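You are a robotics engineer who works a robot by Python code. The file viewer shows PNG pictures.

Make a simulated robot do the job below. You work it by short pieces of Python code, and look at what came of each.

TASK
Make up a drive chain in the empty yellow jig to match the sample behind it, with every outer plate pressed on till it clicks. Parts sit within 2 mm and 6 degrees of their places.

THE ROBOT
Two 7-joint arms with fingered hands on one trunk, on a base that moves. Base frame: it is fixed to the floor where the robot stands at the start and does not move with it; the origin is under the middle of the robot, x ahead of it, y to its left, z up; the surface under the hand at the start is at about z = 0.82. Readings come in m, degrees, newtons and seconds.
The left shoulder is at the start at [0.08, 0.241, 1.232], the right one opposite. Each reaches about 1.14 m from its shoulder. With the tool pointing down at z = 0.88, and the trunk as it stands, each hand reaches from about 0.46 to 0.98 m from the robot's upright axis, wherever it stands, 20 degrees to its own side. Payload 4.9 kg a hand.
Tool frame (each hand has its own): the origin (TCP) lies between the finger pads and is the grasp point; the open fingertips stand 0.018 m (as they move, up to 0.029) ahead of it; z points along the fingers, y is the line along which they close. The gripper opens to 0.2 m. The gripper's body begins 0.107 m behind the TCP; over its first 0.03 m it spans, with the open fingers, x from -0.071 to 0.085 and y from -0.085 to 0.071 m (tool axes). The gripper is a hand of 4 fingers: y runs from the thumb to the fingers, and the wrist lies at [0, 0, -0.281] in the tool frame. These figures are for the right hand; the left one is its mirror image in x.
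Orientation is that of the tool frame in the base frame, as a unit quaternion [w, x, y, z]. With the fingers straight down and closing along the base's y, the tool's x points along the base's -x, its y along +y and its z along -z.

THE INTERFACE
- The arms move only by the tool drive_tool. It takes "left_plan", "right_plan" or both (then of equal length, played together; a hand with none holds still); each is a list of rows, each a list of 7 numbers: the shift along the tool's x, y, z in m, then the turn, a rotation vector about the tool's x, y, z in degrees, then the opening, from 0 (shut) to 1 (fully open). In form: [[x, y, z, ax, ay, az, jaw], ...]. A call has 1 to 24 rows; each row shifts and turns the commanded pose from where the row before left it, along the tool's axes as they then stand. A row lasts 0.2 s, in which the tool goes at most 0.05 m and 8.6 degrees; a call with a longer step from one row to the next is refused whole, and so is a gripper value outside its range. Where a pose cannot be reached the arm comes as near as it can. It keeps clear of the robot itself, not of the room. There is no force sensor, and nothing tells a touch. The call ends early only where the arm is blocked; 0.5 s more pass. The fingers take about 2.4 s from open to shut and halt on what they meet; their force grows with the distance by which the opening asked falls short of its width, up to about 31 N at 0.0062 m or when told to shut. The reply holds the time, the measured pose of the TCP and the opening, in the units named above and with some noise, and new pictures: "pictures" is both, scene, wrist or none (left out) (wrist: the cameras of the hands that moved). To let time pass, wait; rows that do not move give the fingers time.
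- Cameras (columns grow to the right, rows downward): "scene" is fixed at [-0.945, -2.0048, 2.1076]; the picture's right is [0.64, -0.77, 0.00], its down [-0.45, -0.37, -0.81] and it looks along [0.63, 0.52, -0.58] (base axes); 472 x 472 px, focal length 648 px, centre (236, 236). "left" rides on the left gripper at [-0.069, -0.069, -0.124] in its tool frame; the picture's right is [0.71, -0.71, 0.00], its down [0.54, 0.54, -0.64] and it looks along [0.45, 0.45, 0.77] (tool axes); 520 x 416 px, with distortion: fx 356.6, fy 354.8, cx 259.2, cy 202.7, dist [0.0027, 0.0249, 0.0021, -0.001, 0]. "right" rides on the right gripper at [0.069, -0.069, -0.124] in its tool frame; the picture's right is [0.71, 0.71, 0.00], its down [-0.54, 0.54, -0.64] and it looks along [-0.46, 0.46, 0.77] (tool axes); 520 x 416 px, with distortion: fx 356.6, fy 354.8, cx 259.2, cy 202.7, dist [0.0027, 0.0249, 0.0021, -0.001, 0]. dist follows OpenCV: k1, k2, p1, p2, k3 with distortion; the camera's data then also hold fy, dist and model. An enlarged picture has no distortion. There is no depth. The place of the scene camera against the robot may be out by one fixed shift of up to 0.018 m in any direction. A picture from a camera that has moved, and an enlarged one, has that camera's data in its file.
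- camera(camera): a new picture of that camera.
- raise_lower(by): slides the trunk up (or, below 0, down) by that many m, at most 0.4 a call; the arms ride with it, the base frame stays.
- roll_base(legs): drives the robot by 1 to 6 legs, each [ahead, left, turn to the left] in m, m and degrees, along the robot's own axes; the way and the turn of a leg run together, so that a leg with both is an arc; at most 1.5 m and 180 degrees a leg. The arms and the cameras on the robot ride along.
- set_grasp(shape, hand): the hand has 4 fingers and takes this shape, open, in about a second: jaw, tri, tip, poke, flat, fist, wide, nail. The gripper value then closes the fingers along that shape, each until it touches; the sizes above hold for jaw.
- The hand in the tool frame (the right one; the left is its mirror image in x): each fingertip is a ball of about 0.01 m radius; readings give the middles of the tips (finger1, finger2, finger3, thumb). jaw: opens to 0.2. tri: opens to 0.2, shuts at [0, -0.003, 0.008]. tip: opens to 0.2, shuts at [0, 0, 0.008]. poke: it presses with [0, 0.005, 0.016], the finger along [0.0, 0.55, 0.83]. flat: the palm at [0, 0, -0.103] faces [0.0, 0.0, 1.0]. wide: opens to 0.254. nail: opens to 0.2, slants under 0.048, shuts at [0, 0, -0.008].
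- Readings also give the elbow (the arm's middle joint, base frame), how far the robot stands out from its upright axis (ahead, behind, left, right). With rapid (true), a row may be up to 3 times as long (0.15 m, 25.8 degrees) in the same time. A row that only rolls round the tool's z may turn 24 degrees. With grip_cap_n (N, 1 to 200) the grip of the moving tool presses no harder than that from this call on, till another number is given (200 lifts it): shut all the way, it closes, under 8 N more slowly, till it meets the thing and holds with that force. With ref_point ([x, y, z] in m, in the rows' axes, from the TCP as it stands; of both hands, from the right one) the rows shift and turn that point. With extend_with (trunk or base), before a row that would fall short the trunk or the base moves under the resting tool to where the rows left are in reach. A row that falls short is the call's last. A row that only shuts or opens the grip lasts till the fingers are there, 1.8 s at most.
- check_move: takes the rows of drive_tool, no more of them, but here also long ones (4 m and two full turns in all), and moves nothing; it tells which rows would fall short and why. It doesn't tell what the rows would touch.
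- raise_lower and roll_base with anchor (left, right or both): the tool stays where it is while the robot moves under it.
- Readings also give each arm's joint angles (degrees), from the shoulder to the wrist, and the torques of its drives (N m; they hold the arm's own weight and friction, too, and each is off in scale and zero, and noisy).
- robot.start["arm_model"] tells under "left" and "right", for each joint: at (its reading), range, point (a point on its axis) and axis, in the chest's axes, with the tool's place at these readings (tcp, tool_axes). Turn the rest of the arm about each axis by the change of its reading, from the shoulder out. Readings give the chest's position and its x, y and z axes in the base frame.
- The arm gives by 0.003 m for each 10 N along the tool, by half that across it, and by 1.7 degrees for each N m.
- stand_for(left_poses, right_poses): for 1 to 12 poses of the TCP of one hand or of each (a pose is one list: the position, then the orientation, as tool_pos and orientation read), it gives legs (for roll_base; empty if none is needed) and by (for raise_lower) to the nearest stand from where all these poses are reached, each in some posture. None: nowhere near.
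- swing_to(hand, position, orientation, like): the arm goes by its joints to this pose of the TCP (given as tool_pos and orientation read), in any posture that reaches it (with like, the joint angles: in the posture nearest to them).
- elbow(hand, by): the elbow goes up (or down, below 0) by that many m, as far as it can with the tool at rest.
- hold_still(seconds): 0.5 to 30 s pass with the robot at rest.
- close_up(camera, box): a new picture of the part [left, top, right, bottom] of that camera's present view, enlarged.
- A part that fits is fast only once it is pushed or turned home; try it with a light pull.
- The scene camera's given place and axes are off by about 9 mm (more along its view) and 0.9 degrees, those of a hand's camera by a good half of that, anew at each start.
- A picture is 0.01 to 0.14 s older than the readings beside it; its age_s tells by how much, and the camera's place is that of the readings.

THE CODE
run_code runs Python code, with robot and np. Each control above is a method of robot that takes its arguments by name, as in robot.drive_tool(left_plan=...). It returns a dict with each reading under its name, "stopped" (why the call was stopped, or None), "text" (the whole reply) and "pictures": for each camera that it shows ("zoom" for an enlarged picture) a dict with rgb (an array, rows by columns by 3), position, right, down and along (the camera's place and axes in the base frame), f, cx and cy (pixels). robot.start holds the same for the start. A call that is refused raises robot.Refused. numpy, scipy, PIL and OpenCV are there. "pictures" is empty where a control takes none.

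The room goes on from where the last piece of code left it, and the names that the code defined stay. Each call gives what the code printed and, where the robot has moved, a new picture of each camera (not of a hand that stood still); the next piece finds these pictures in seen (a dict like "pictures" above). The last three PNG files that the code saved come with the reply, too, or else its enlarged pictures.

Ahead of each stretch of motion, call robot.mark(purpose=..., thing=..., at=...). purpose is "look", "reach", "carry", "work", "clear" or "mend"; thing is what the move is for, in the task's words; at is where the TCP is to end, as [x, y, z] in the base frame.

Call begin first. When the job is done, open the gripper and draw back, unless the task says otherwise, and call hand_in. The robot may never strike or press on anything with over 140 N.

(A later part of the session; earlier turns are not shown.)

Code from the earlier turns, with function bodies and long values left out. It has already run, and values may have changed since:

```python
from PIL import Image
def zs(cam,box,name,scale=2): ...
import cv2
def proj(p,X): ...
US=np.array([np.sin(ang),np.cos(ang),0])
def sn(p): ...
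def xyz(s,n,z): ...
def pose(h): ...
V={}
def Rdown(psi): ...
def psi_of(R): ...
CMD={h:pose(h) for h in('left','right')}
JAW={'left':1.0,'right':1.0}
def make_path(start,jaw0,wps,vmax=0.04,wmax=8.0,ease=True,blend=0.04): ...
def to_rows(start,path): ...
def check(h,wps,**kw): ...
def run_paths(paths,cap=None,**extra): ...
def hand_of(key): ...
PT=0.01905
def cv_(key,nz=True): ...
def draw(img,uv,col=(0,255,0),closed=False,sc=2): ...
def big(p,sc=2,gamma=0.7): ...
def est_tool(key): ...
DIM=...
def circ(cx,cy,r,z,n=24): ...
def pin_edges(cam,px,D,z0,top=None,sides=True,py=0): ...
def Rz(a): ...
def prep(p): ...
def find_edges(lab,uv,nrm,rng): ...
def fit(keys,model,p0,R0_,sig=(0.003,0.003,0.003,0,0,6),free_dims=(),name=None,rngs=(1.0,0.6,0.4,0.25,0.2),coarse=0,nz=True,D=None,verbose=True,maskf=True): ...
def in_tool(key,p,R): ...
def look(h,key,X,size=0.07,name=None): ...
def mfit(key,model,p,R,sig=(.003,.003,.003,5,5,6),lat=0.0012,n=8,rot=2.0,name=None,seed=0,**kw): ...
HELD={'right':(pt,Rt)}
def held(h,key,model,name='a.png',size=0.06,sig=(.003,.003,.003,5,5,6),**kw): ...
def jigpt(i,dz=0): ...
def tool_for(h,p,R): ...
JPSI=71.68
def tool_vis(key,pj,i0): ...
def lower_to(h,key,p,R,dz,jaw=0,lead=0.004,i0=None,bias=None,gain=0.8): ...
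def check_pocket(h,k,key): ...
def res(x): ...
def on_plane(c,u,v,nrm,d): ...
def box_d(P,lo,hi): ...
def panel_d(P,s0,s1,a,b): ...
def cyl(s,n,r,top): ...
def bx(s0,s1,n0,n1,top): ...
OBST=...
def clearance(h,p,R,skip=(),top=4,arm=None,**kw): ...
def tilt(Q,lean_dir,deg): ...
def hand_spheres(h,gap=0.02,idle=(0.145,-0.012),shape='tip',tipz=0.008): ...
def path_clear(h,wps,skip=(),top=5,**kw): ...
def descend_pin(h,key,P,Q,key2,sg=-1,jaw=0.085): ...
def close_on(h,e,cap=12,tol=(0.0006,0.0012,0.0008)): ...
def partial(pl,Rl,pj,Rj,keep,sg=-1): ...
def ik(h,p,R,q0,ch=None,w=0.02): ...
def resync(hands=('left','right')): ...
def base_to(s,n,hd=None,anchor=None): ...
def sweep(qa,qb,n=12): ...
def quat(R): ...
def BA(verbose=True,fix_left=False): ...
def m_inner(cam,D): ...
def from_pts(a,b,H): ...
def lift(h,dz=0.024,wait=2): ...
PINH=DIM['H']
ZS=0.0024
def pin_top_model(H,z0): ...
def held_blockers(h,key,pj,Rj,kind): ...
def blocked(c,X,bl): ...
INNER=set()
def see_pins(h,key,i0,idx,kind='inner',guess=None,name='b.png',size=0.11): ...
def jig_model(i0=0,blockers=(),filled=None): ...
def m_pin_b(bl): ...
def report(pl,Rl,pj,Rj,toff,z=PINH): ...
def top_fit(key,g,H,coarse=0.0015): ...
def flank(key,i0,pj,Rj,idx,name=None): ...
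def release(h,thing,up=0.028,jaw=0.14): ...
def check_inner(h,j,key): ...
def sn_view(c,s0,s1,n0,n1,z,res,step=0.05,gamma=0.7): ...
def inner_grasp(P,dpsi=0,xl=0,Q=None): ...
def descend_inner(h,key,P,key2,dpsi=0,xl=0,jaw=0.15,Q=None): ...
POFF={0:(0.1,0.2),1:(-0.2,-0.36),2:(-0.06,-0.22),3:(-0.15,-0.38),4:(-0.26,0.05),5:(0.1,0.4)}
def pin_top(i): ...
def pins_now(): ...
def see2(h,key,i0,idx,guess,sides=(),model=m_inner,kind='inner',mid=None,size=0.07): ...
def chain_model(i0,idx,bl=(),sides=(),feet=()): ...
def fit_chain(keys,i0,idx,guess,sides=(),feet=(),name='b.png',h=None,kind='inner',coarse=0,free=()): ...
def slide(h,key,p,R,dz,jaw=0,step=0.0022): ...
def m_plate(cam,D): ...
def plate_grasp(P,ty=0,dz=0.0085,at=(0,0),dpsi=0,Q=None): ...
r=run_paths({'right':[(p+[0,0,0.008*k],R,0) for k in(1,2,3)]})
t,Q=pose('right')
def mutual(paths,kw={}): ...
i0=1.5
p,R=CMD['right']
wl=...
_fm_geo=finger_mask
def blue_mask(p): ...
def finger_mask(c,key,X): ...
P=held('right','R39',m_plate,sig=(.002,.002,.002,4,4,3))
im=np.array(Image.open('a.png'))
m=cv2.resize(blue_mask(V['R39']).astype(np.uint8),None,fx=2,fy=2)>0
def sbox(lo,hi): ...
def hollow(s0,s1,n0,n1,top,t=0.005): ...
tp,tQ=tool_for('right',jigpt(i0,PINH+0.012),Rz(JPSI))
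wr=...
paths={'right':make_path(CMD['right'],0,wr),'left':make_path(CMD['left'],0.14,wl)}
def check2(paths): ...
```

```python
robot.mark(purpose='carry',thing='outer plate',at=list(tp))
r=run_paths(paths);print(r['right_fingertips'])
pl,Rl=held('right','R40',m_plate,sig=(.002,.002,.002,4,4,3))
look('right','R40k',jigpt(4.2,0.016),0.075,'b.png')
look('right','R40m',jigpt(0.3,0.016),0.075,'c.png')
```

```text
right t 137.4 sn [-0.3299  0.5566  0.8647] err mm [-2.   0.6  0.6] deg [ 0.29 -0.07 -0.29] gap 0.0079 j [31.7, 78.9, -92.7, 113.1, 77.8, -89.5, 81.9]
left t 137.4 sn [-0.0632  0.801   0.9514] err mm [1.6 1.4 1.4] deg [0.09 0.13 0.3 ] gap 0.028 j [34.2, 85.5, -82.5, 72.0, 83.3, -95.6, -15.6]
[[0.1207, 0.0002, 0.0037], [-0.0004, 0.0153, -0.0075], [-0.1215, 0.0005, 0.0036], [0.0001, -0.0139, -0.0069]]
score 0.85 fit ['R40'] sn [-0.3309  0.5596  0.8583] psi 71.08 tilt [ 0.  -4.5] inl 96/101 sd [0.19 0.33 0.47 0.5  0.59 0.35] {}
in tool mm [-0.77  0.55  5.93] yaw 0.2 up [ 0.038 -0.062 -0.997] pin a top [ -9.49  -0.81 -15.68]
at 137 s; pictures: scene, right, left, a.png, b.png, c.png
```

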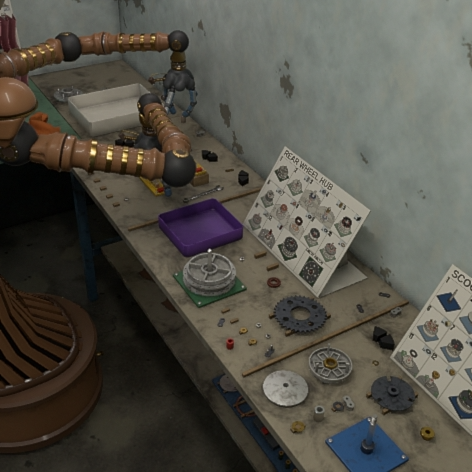

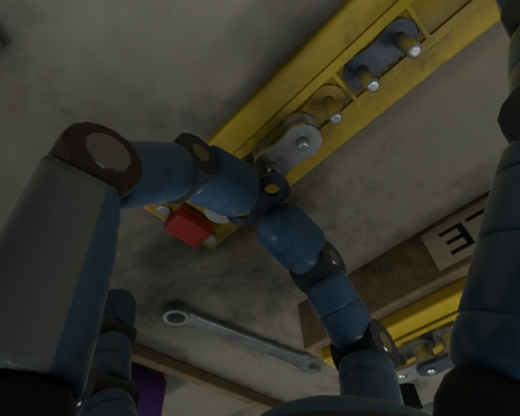

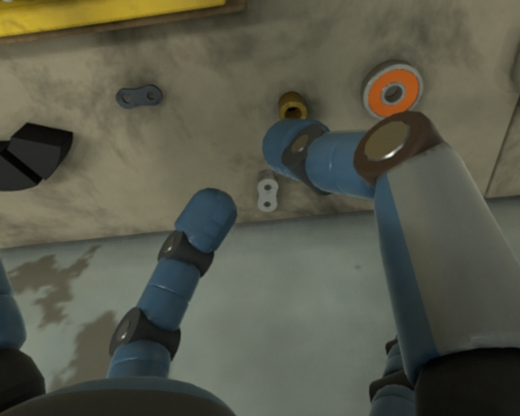

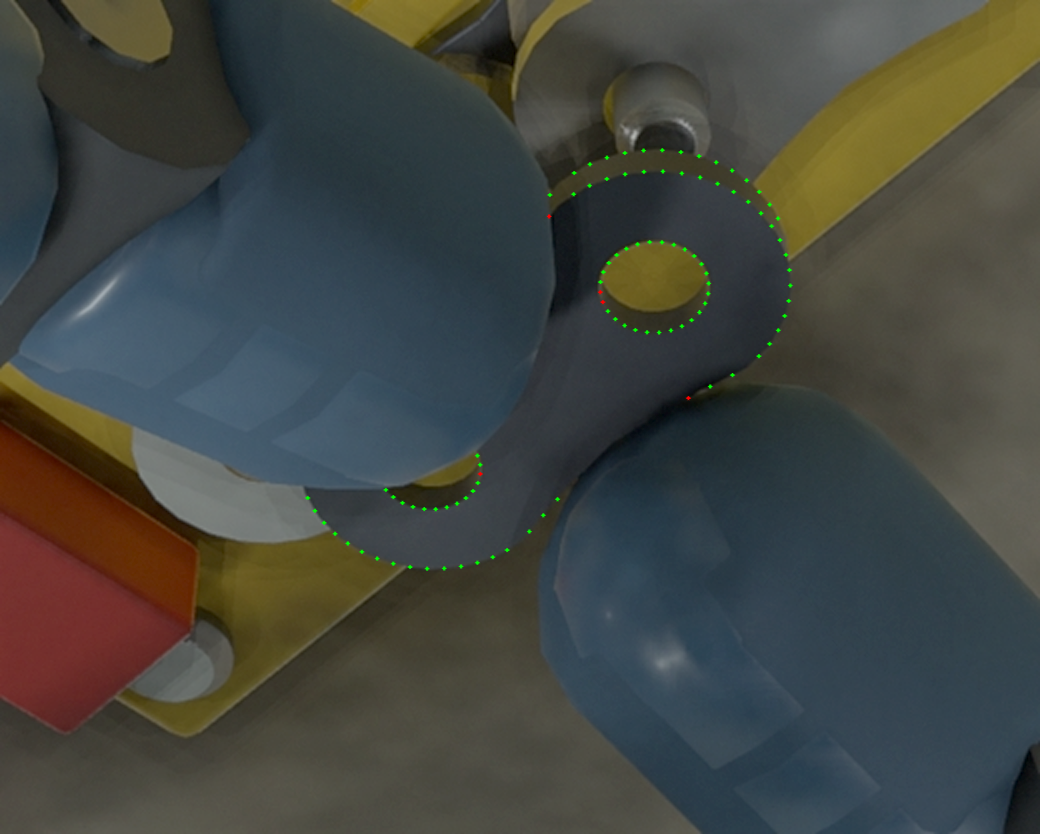

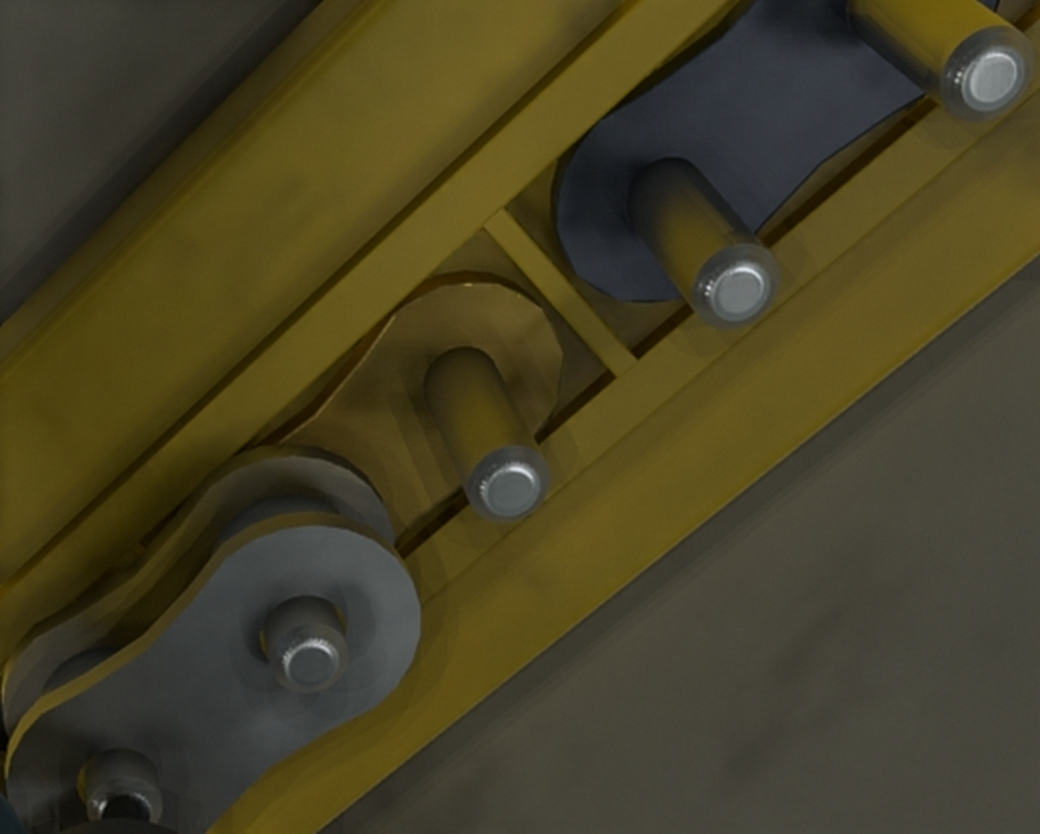

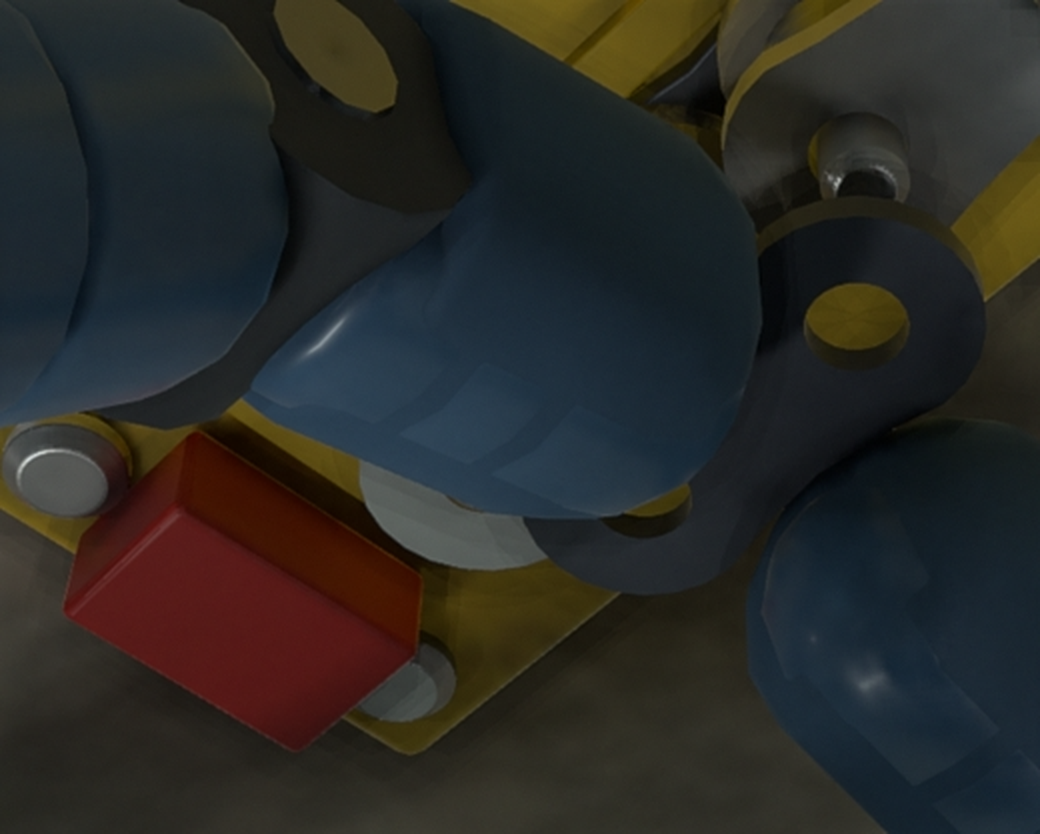

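```python
def pin_fit(key,g,i,z0=0.0172,bl=(),foot=None):
    H=pin_top(i)
    def m(cam,D):
        p,t=pin_edges(cam,0,D,min(z0,H-0.002),top=H,sides=z0<H-0.003);return p,t,~blocked(cam,p,bl)
    best=None
    for d in [(0,0),(4,0),(-4,0),(0,4),(0,-4)]:
        q=fit(key,m,g+np.r_[d,0]*1e-4,np.eye(3),sig=(.002,.002,0,0,0,0),verbose=False,rngs=(0.35,0.25,0.2),maskf=False)
        c=cv_(key);P,T,ok=m(c['position']-q[0],DIM);X=P+q[0];ppm=c['f']/np.linalg.norm(c['position']-g)/1000
        uv=proj(c,X);tv=proj(c,X+T*1e-4)-uv;tv/=np.linalg.norm(tv,axis=1)[:,None]
        off,w=find_edges(prep(V[key]),uv,np.c_[-tv[:,1],tv[:,0]],max(0.2*ppm,1.5));sc=float((ok*w*np.exp(-0.5*(off/max(0.08*ppm,0.6))**2)).sum()/ok.sum())
        if best is None or sc>best[0]: best=(sc,q[0])
    return best[1],best[0]
def pin_offsets(key,i0,pj,Rj,idx,name=None,store=False):
    im=big(V[key]);out={}
    for i in idx:
        g=pj+Rj@[(i-i0)*PT,0,0];o=np.r_[POFF.get(i,(0,0)),0]*1e-3
        p,sc=pin_fit(key,g+Rj@o,i,0.0172 if i//2 in INNER else 0.008);out[i]=(Rj.T@(p-g))[:2]*1e3
        print(' pin',i,np.round(out[i],2),'score %.2f'%sc,'was',np.round(POFF.get(i,(0,0)),2))
        draw(im,proj(cv_(key),circ(p[0],p[1],DIM['rt'],p[2]+pin_top(i),24)[0]),(255,0,255),True)
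        if store and sc>0.5: POFF[i]=tuple(out[i])
    if name: Image.fromarray(im).save(name)
    return out
POFF[6]=(0.1,0.4)
qj=fit_chain(['L24','L24k'],1.5,[0,1,2,3,4,5],jigpt(1.5,0.0007)+xyz(0.001,-0.001,0),sides=(4,5),feet=(5,),coarse=0.003,name='a.png')
pin_offsets('L24',1.5,*qj,[0,1,2,3]);pin_offsets('L24k',1.5,*qj,[1,2,3,4,5,6],'a.png')
pj,Rj=fit_chain(['R40k'],i0,[3,4,5,6],jigpt(i0),sides=(4,5,6),feet=(4,5),coarse=0.004)
pin_offsets('R40k',i0,pj,Rj,[3,4,5,6])
pb,Rb=mfit('R40k',m_inner,pj+Rj@[PT,0,ZS],Rj,name='c.png');print(Rj.T@(pb-pj)*1e3)
```

```text
fit ['L24', 'L24k'] sn [-0.3288  0.5578  0.8252] psi 71.55 tilt [0. 0.] inl 246/402 sd [0.15 0.11 0.19 0.05] {}
 pin 0 [-0.06 -0.06] score 0.46 was [0.1 0.2]
 pin 1 [-0.16 -0.26] score 0.58 was [-0.2  -0.36]
 pin 2 [-0.11 -0.23] score 0.72 was [-0.06 -0.22]
 pin 3 [-0.28 -0.51] score 0.73 was [-0.15 -0.38]
 pin 1 [-0.2  -0.19] score 0.61 was [-0.2  -0.36]
 pin 2 [-0.11 -0.22] score 0.68 was [-0.06 -0.22]
 pin 3 [-0.23 -0.51] score 0.71 was [-0.15 -0.38]
 pin 4 [-0.23  0.04] score 0.77 was [-0.26  0.05]
 pin 5 [0.28 0.49] score 0.77 was [0.1 0.4]
 pin 6 [0.34 0.59] score 0.83 was [0.1 0.4]
fit ['R40k'] sn [-0.3292  0.5598  0.826 ] psi 71.48 tilt [0. 0.] inl 166/207 sd [0.1  0.04 0.13 0.09] {}
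 pin 3 [-0.18 -0.3 ] score 0.55 was [-0.15 -0.38]
 pin 4 [-0.25  0.05] score 0.75 was [-0.26  0.05]
 pin 5 [0.13 0.41] score 0.76 was [0.1 0.4]
 pin 6 [0.1  0.41] score 0.63 was [0.1 0.4]
score 0.68 fit ['R40k'] sn [-0.3105  0.5604  0.8275] psi 69.90 tilt [-0.2 -0.1] inl 150/175 sd [0.11 0.11 0.27 0.24 0.24 0.19] {}
[18.61428112 -0.53101857  1.50006662]
at 137 s; pictures: a.png, b.png, c.png
```

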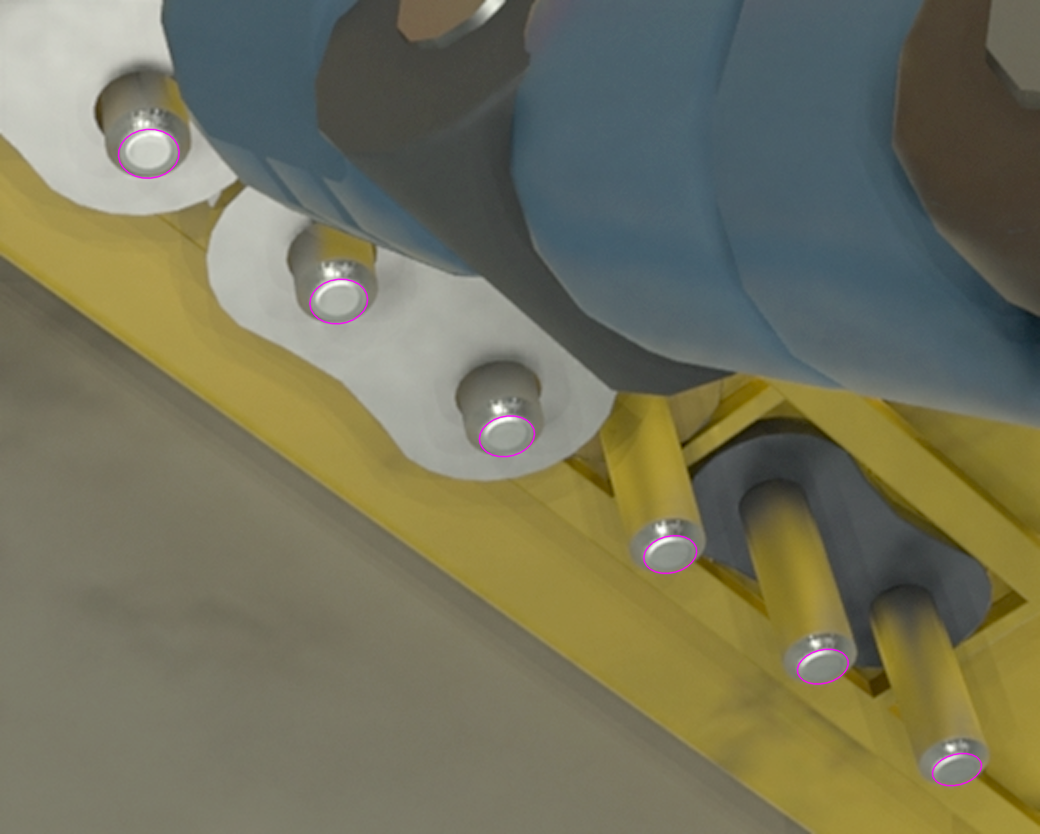

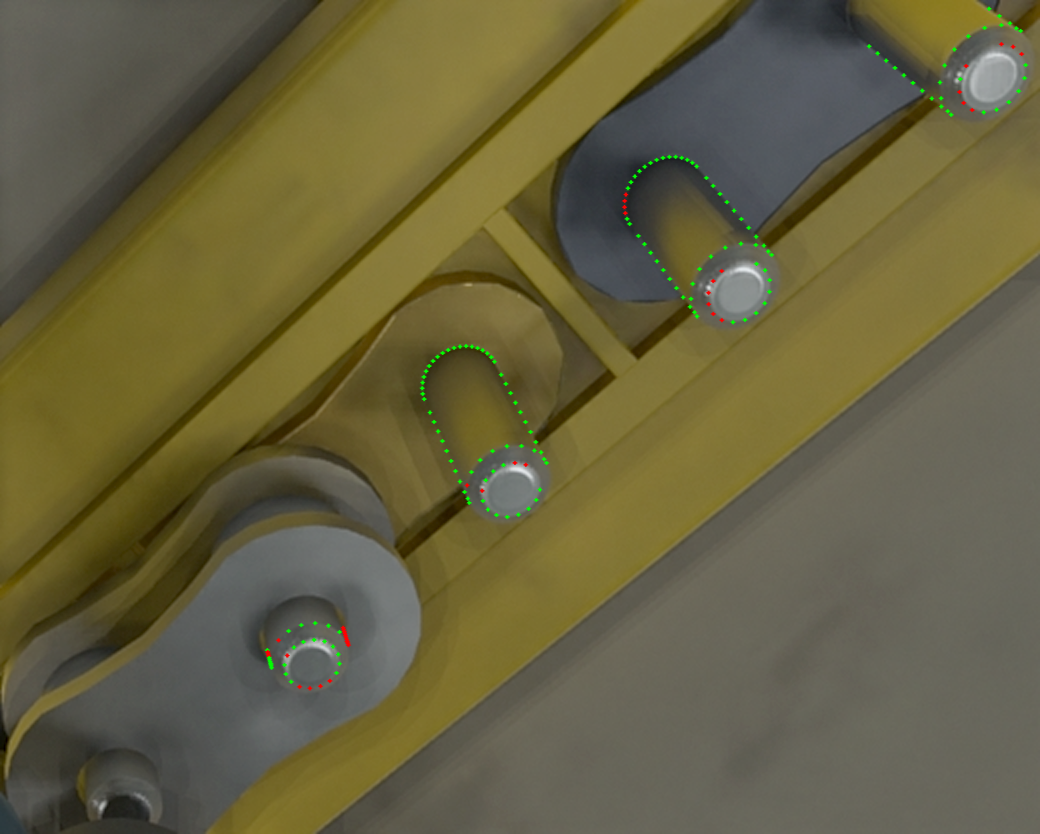

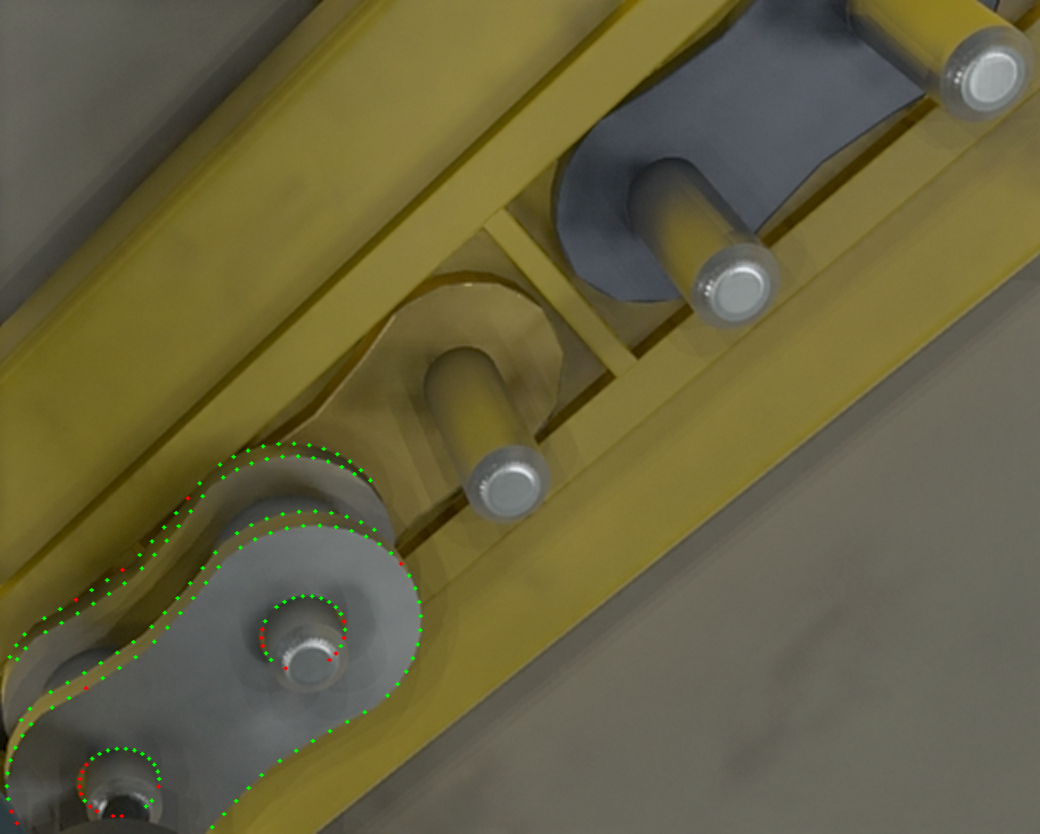

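```python
POFF.update({0:(0.0,0.05),1:(-0.17,-0.25),2:(-0.11,-0.22),3:(-0.22,-0.42),4:(-0.24,0.05),5:(0.2,0.44),6:(0.2,0.48)})
pj,Rj=fit_chain(['R40k'],i0,[3,4,5,6],pj,sides=(4,5,6),feet=(4,5))
def tgt(i0):
    a,b=np.array(POFF[int(i0-0.5)]),np.array(POFF[int(i0+0.5)]);return np.r_[(a+b)/2,0]*1e-3,np.degrees((b[1]-a[1])/19.05)
toff,tyaw=tgt(i0);report(pl,Rl,pj,Rj,toff)
lower_to('right','R40',pj+Rj@toff,Rj@Rz(tyaw),PINH+0.0016,i0=i0,gain=0.3)
pl,Rl=held('right','R41',m_plate,sig=(.002,.002,.002,4,4,3))
look('right','R41k',jigpt(4.2,0.016),0.075)
pj,Rj=fit_chain(['R41k'],i0,[3,4,5,6],jigpt(i0,0.001),sides=(4,5,6),feet=(4,5),coarse=0.004);report(pl,Rl,pj,Rj,toff)
pb,Rb=mfit('R41k',m_inner,pj+Rj@[PT,0,ZS],Rj);print(Rj.T@(pb-pj)*1e3)
```

```text
fit ['R40k'] sn [-0.3292  0.5599  0.8256] psi 71.37 tilt [0. 0.] inl 172/207 sd [0.09 0.04 0.13 0.08] {}
held minus target mm [-1.5   0.57 11.37] yaw -0.29
offset [-1.35 -0.4  -0.8 ]
right t 138.6 sn [-0.3295  0.5595  0.8545] err mm [-0.6 -0.7  0.4] deg [-0.11 -0.11  0.23] gap 0.0078 j [30.7, 78.2, -93.0, 109.0, 81.4, -89.9, 78.1]
score 0.82 fit ['R41'] sn [-0.3312  0.5597  0.8491] psi 72.26 tilt [0.1 0.7] inl 95/106 sd [0.18 0.35 0.55 0.56 0.56 0.34] {}
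in tool mm [-0.61  0.41  5.7 ] yaw -0.0 up [ 0.031 -0.049 -0.998] pin a top [ -9.46  -0.63 -15.87]
fit ['R41k'] sn [-0.3297  0.559   0.8261] psi 71.49 tilt [0. 0.] inl 181/203 sd [0.08 0.03 0.11 0.07] {}
held minus target mm [-1.3  -0.53  1.7 ] yaw 0.77
score 0.63 fit ['R41k'] sn [-0.311   0.5593  0.828 ] psi 70.02 tilt [-0.1 -0. ] inl 138/157 sd [0.11 0.12 0.33 0.24 0.25 0.19] {}
[18.70594281 -0.29084558  1.94219757]
at 139 s; pictures: scene, right, a.png, b.png
```

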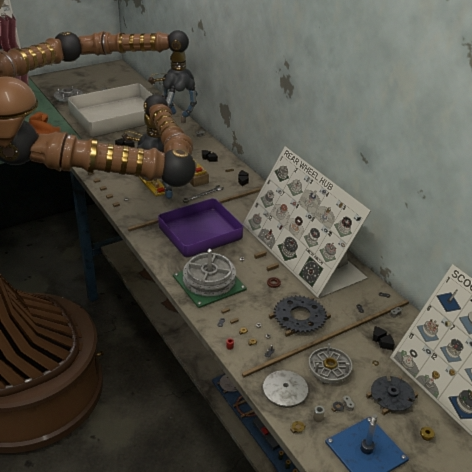

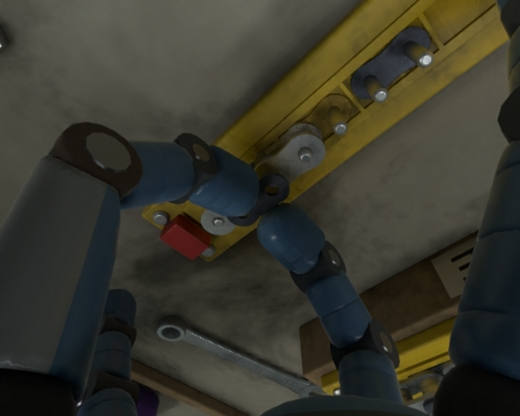

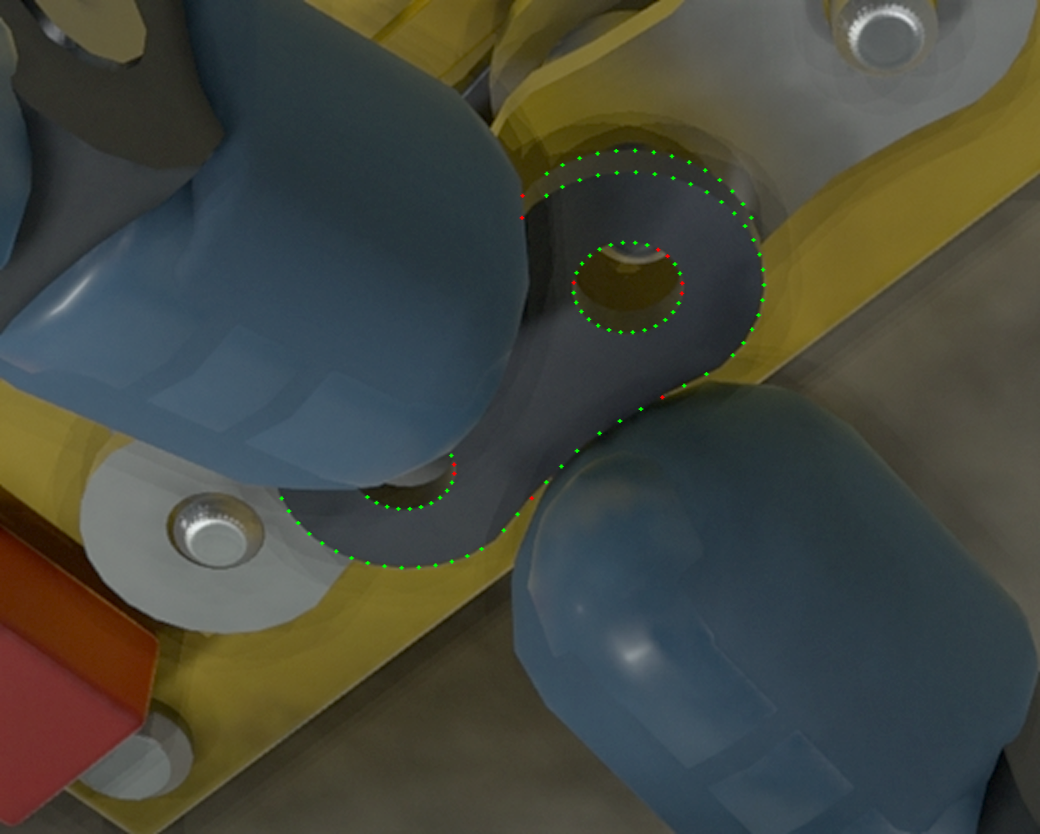

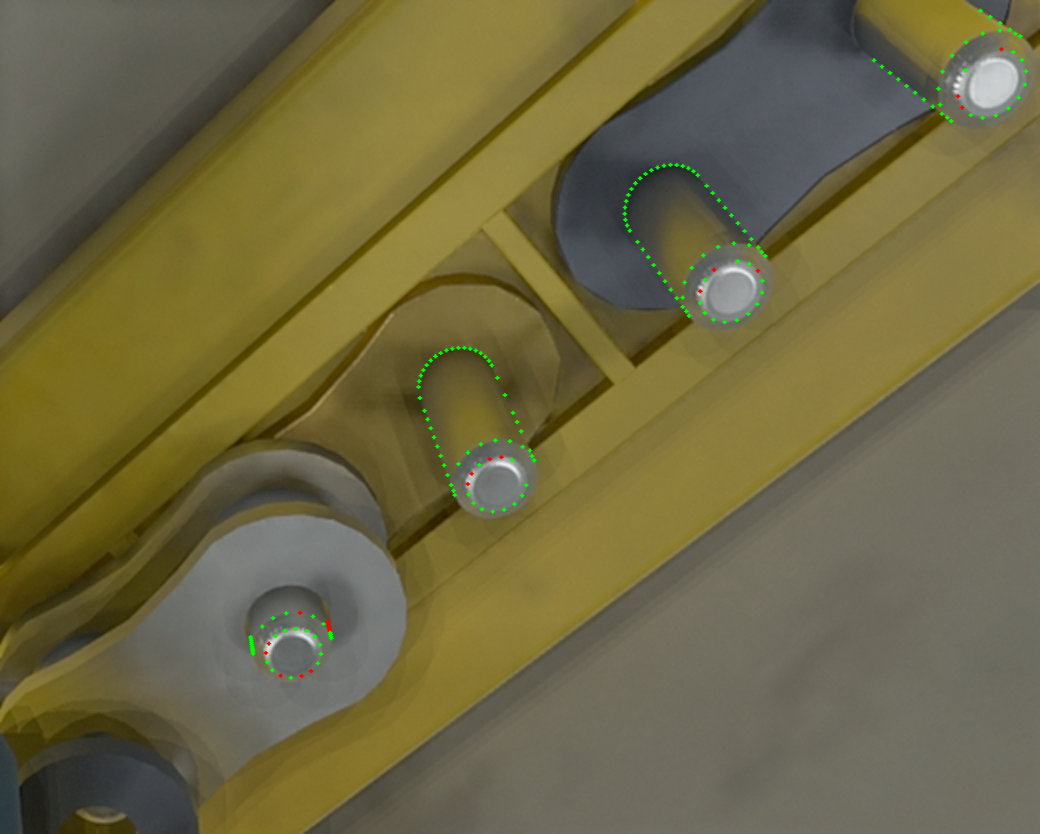

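```python
look('right','R41m',jigpt(0.3,0.016),0.05)
pj,Rj=fit_chain(['R41k','R41m','R41'],i0,[0,3,4,5,6],pj,sides=(4,5,6),feet=(4,5),name='b.png');report(pl,Rl,pj,Rj,toff)
pin_offsets('R41m',i0,pj,Rj,[0],'c.png');pin_offsets('R41k',i0,pj,Rj,[3,4,5,6])
def refit_z(h,key,model,zt,sig=(.002,.002,0,4,4,3),name=None):
    """refit the held part with its depth in the hand fixed at zt"""
    pt,Rt=HELD[h];t,Q=est_tool(key);cam=Q.T@(cv_(key)['position']-t);d=pt-cam;pt=cam+d*(zt-cam[2])/d[2]
    p,R=fit(key,model,t+Q@pt,Q@Rt,sig=sig,rngs=(0.3,0.2,0.2),name=name);HELD[h]=in_tool(key,p,R);print(np.round(HELD[h][0]*1e3,2));return p,R
pl,Rl=refit_z('right','R41',m_plate,0.00585);report(pl,Rl,pj,Rj,toff)
```

```text
fit ['R41k', 'R41m', 'R41'] sn [-0.3297  0.5592  0.8262] psi 71.72 tilt [0. 0.] inl 235/282 sd [0.04 0.02 0.06 0.03] {}
held minus target mm [-1.29 -0.34  1.58] yaw 0.55
 pin 0 [0.04 0.01] score 0.79 was [0.   0.05]
 pin 3 [-0.19 -0.26] score 0.63 was [-0.22 -0.42]
 pin 4 [-0.21  0.08] score 0.74 was [-0.24  0.05]
 pin 5 [0.21 0.41] score 0.86 was [0.2  0.44]
 pin 6 [0.22 0.38] score 0.72 was [0.2  0.48]
fit ['R41'] sn [-0.3312  0.5598  0.849 ] psi 72.18 tilt [-0.   0.6] inl 96/107 sd [0.03 0.02 0.2  0.54 0.21] {}
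[-0.7   0.5   5.85]
held minus target mm [-1.37 -0.42  1.42] yaw 0.47
at 139 s; pictures: b.png, c.png
```

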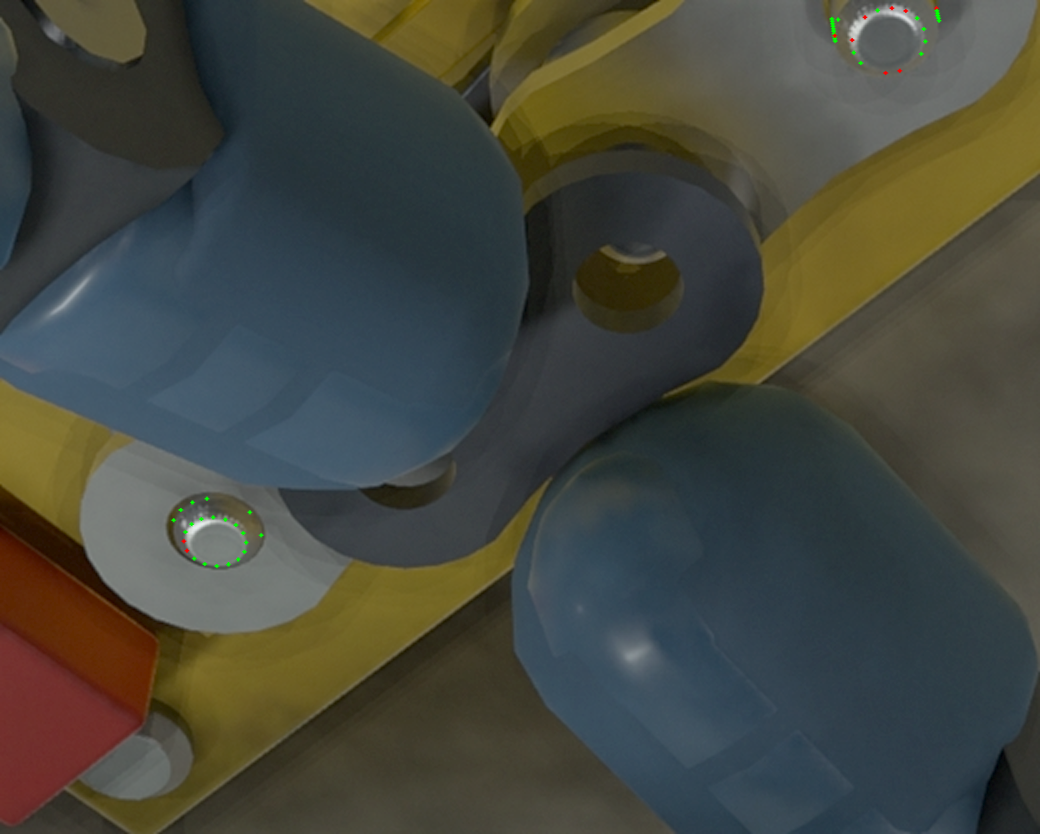

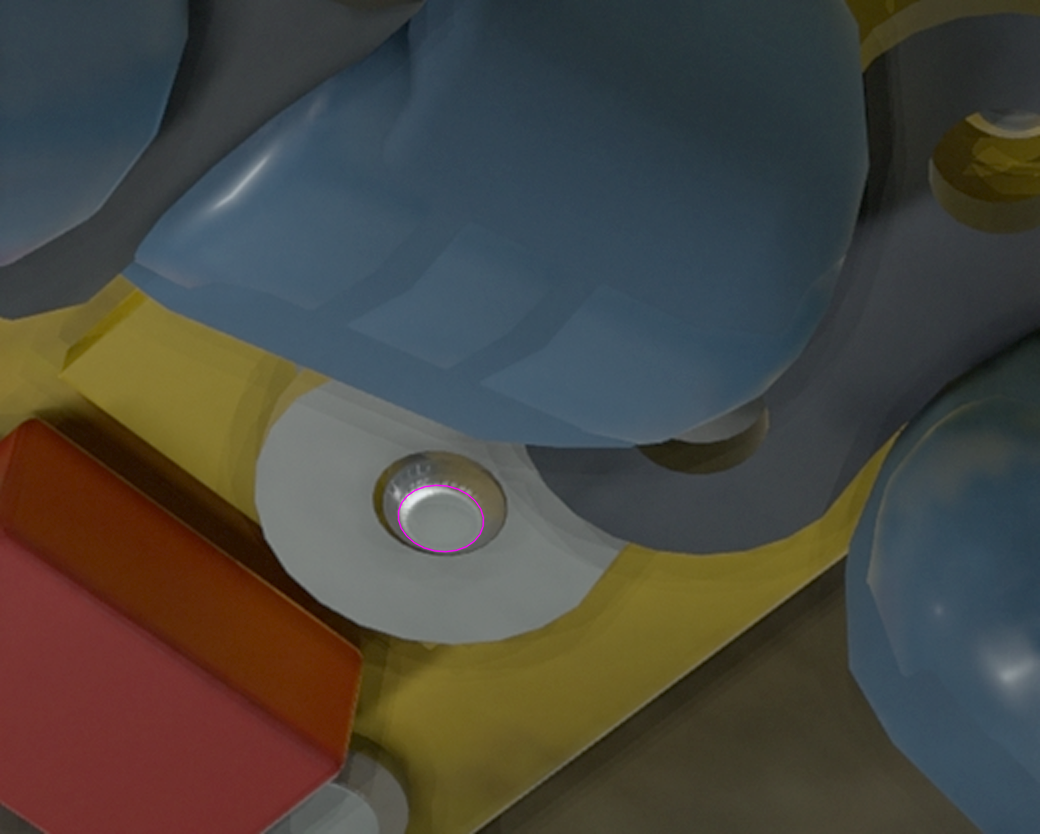

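```python
robot.mark(purpose='work',thing='outer plate onto its pins',at=list(tool_for('right',jigpt(i0,0.0168),Rz(JPSI))[0]))
r=slide('right','R41',pj+Rj@toff,Rj@Rz(tyaw),PINH-0.0016,step=0.0014);print(r['right_fingertips'],r['right_joint torques'])
def see_plate(h,key,i0,idx,sides,feet,looks,zt=None):
    pl,Rl=held(h,key,m_plate,sig=(.002,.002,.002,4,4,3));keys=[]
    for n_,(i,sz) in enumerate(looks):
        keys.append(key+'kmq'[n_]);look(h,keys[-1],jigpt(i,0.016),sz)
    pj,Rj=fit_chain(keys,i0,idx,jigpt(i0,0.001),sides=sides,feet=feet,coarse=0.004)
    if zt: pl,Rl=refit_z(h,key,m_plate,zt)
    report(pl,Rl,pj,Rj,tgt(i0)[0]);return pl,Rl,pj,Rj
pl,Rl,pj,Rj=see_plate('right','R42',i0,[0,3,4,5,6],(4,5,6),(4,5),[(4.2,0.075),(0.3,0.05)])
```

```text
right t 139.5 sn [-0.3274  0.5591  0.852 ] err mm [-0.2 -0.   0.9] deg [-0.05 -0.13  0.08] gap 0.008 j [30.7, 78.0, -93.1, 109.3, 80.5, -89.5, 79.0]
[[0.1207, 0.0002, 0.0037], [-0.0004, 0.0153, -0.0075], [-0.1215, 0.0005, 0.0036], [0.0001, -0.0139, -0.0069]] [-0.71, 31.75, 13.66, 4.95, 0.1, 0.05, -0.05]
score 0.82 fit ['R42'] sn [-0.3299  0.5591  0.8463] psi 71.58 tilt [-0.1  0.4] inl 94/105 sd [0.17 0.34 0.51 0.53 0.56 0.32] {}
in tool mm [-0.69  0.46  5.69] yaw 0.1 up [ 0.037 -0.044 -0.998] pin a top [ -9.43  -0.48 -15.94]
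fit ['R42k', 'R42m'] sn [-0.3306  0.5587  0.8249] psi 71.54 tilt [0. 0.] inl 181/223 sd [0.06 0.03 0.1  0.05] {}
held minus target mm [ 0.83 -0.17  0.09] yaw 0.04
at 139 s; pictures: scene, a.png, b.png
```

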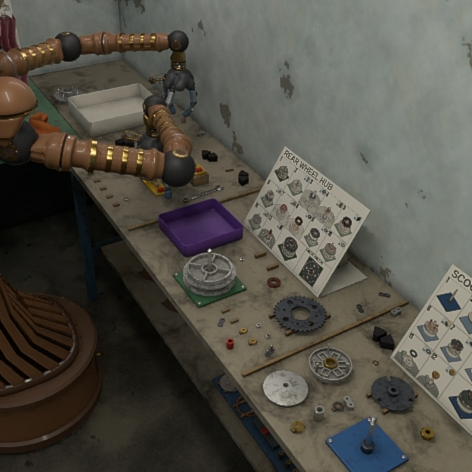

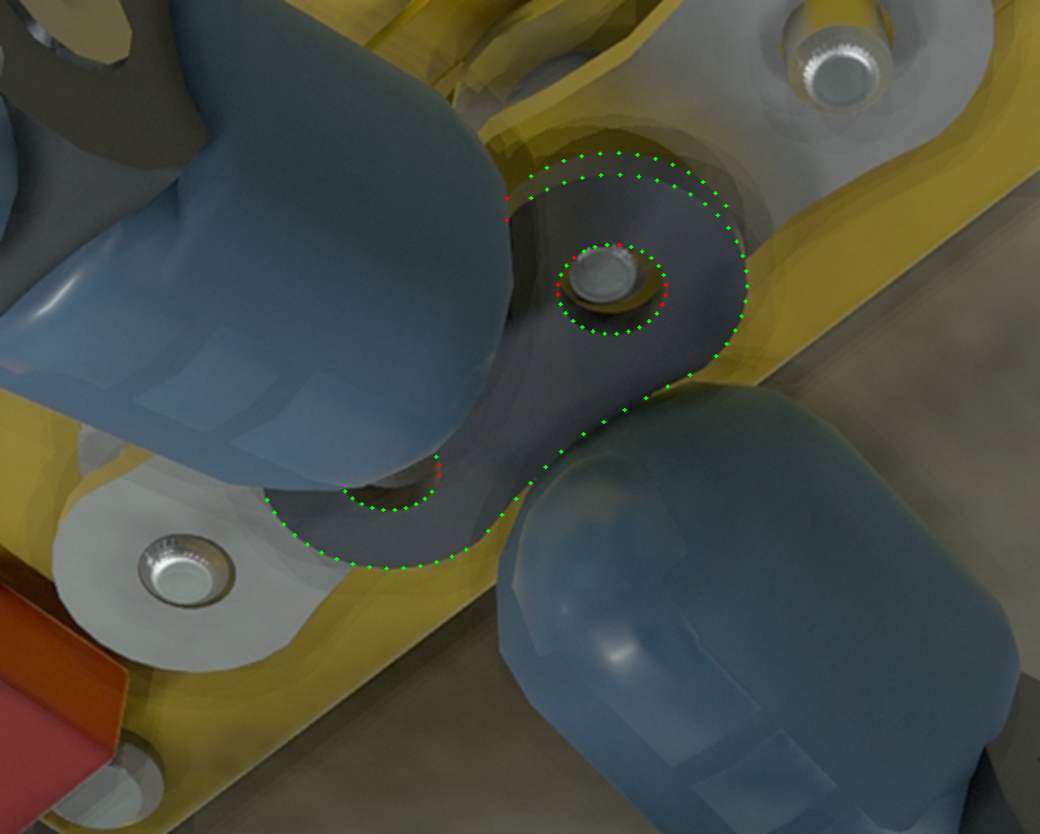

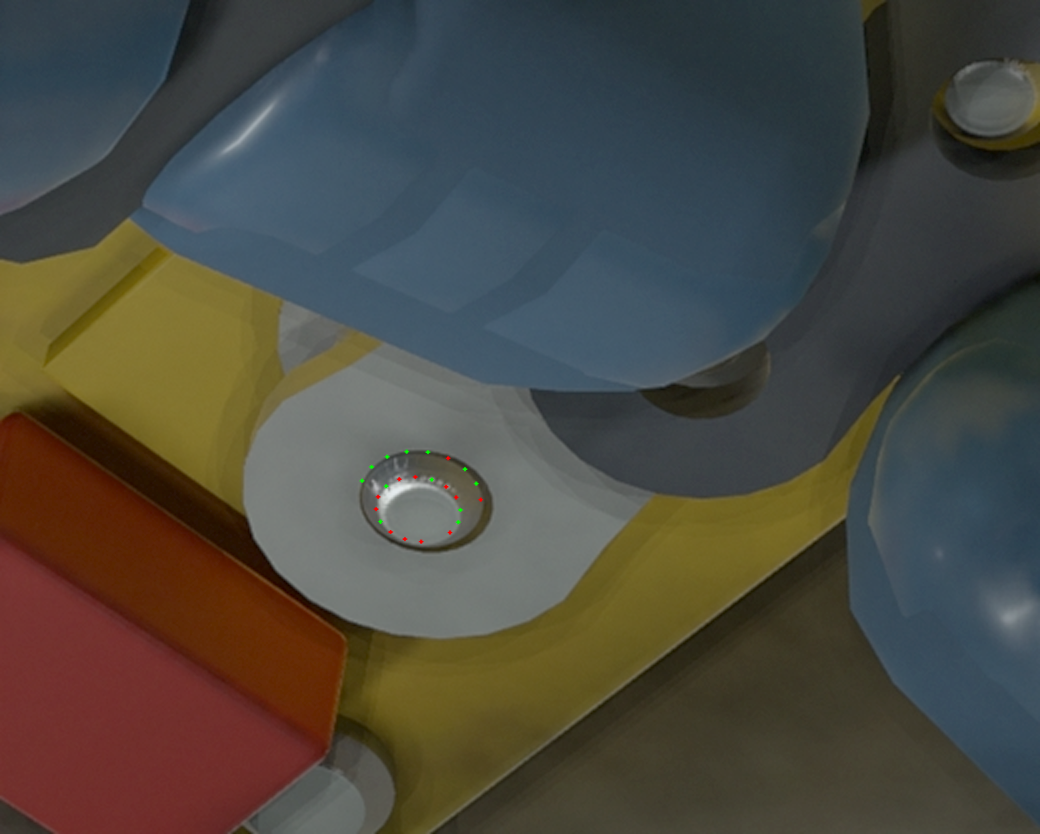

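```python
p,R=CMD['right'];d=Rj@[-0.0006,0.0001,0]
r=run_paths({'right':[(p+d-[0,0,z],R,0) for z in(0.0,0.0012,0.0028)]});print(r['right_fingertips'],r['right_joint torques'])
pl,Rl,pj,Rj=see_plate('right','R43',i0,[0,3,4,5,6],(4,5,6),(4,5),[(4.2,0.075),(0.3,0.05)])
```

```text
right t 140.2 sn [-0.3283  0.5591  0.8507] err mm [-0.3 -0.4  2.4] deg [ 0.05 -0.06  0.08] gap 0.008 j [30.8, 77.8, -93.3, 109.3, 80.3, -89.4, 78.9]
[[0.1207, 0.0002, 0.0037], [-0.0004, 0.0153, -0.0075], [-0.1215, 0.0005, 0.0036], [0.0001, -0.0139, -0.0069]] [0.3, 31.87, 13.07, 4.52, 0.16, 0.0, -0.06]
score 0.75 fit ['R43'] sn [-0.3308  0.5593  0.8433] psi 71.56 tilt [0.1 0.3] inl 87/103 sd [0.2  0.4  0.6  0.6  0.58 0.36] {}
in tool mm [-0.71  0.5   5.75] yaw 0.1 up [ 0.034 -0.047 -0.998] pin a top [ -9.51  -0.51 -15.85]
fit ['R43k', 'R43m'] sn [-0.3307  0.559   0.8246] psi 71.52 tilt [0. 0.] inl 182/226 sd [0.05 0.03 0.09 0.04] {}
held minus target mm [ 0.01 -0.08 -2.59] yaw 0.03
at 140 s; pictures: scene, a.png, b.png
```

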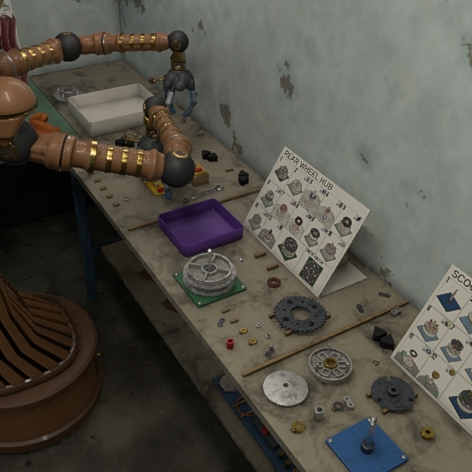

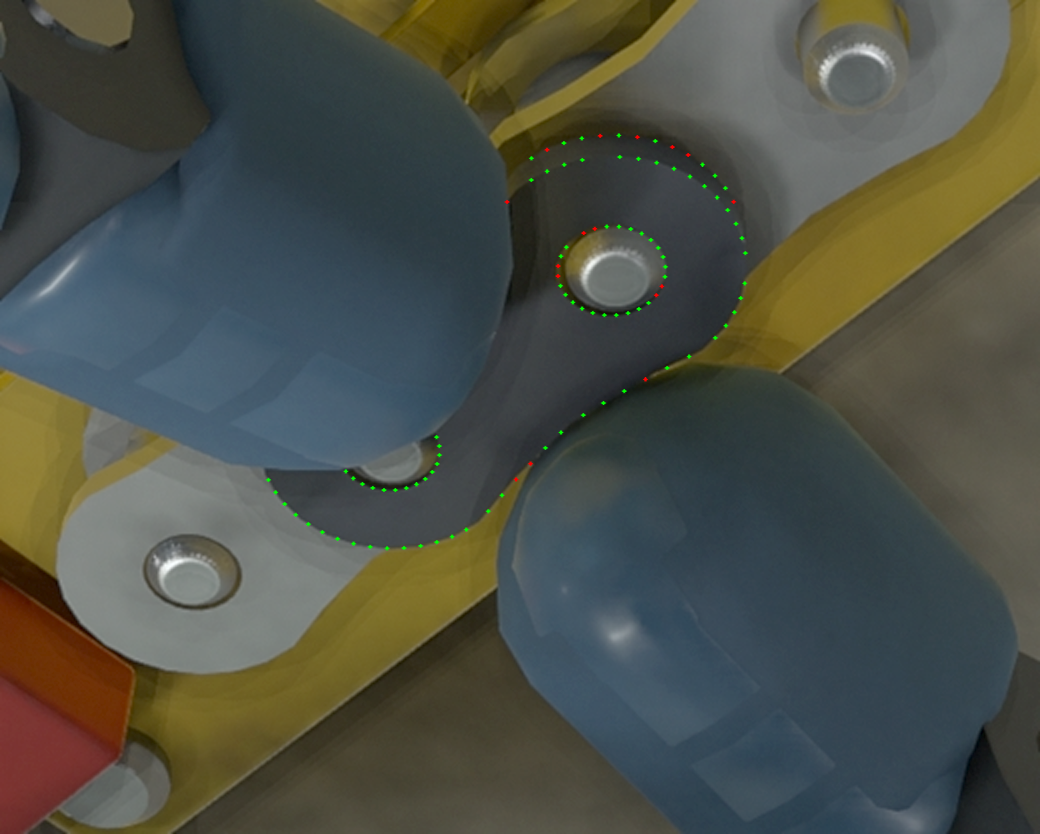

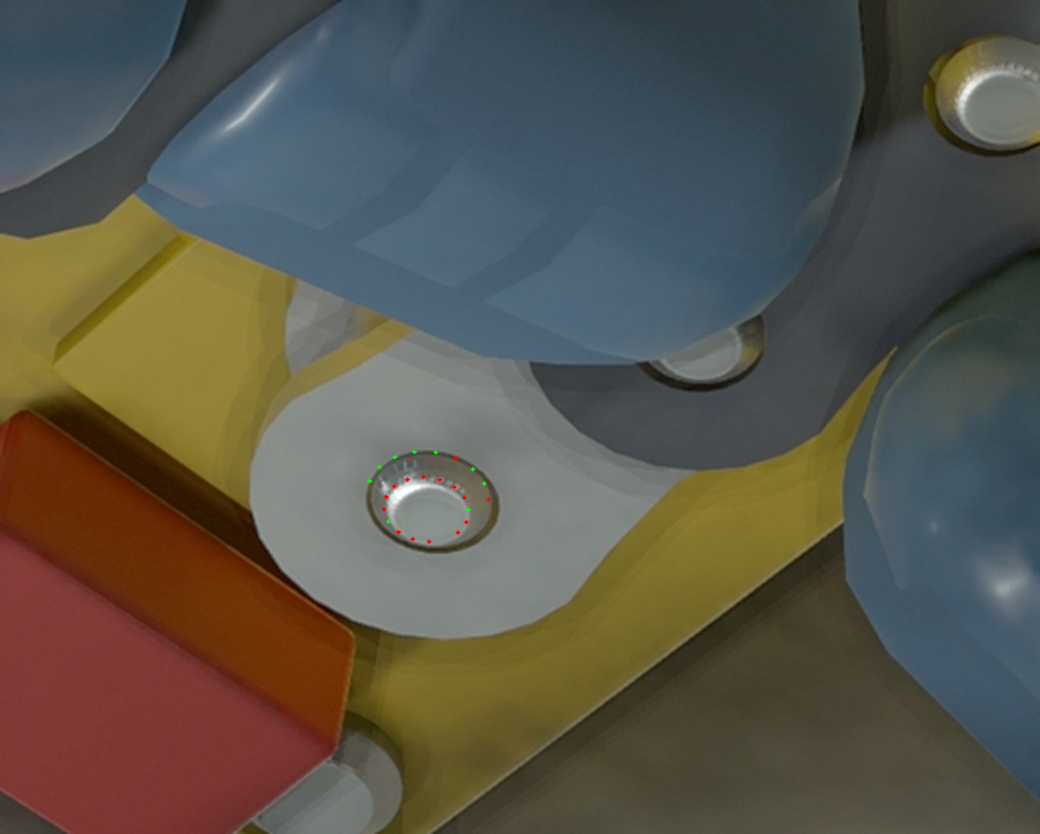

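```python
p,R=CMD['right']
r=run_paths({'right':[(p-[0,0,z],R,0) for z in(0.0015,0.003,0.0045)]});print(r['right_fingertips'],r['right_joint torques'])
pl,Rl,pj,Rj=see_plate('right','R44',i0,[0,3,4,5,6],(4,5,6),(4,5),[(4.2,0.075),(0.3,0.05)])
def cmd_gap(key,pj,i0): 
    o=tool_vis(key,pj,i0)-V[key]['cmd'][0];return np.round(sn(o)*1e3,2)
print('offset',cmd_gap('R44',pj,i0))
```

```text
right t 140.9 sn [-0.3282  0.5599  0.8488] err mm [ 0.5 -0.5  5. ] deg [-0.02  0.03  0.18] gap 0.0093 j [30.7, 77.6, -93.4, 109.1, 80.1, -89.3, 78.8]
[[0.1207, 0.0002, 0.0037], [-0.0004, 0.0153, -0.0075], [-0.1215, 0.0005, 0.0036], [-0.0003, -0.0136, -0.0084]] [-0.3, 29.84, 11.84, 5.42, -0.61, 0.69, -0.06]
score 0.69 fit ['R44'] sn [-0.3294  0.5605  0.8441] psi 71.52 tilt [-0.2  0.7] inl 79/97 sd [0.18 0.34 0.52 0.54 0.55 0.35] {}
in tool mm [-0.83  0.43  5.08] yaw 0.2 up [ 0.039 -0.037 -0.999] pin a top [ -9.52  -0.39 -16.57]
fit ['R44k', 'R44m'] sn [-0.3297  0.56    0.8265] psi 71.65 tilt [0. 0.] inl 177/220 sd [0.06 0.03 0.08 0.05] {}
held minus target mm [ 0.47 -0.31 -3.76] yaw -0.13
offset [-1.39  0.64  3.54]
at 141 s; pictures: scene, a.png, b.png
```

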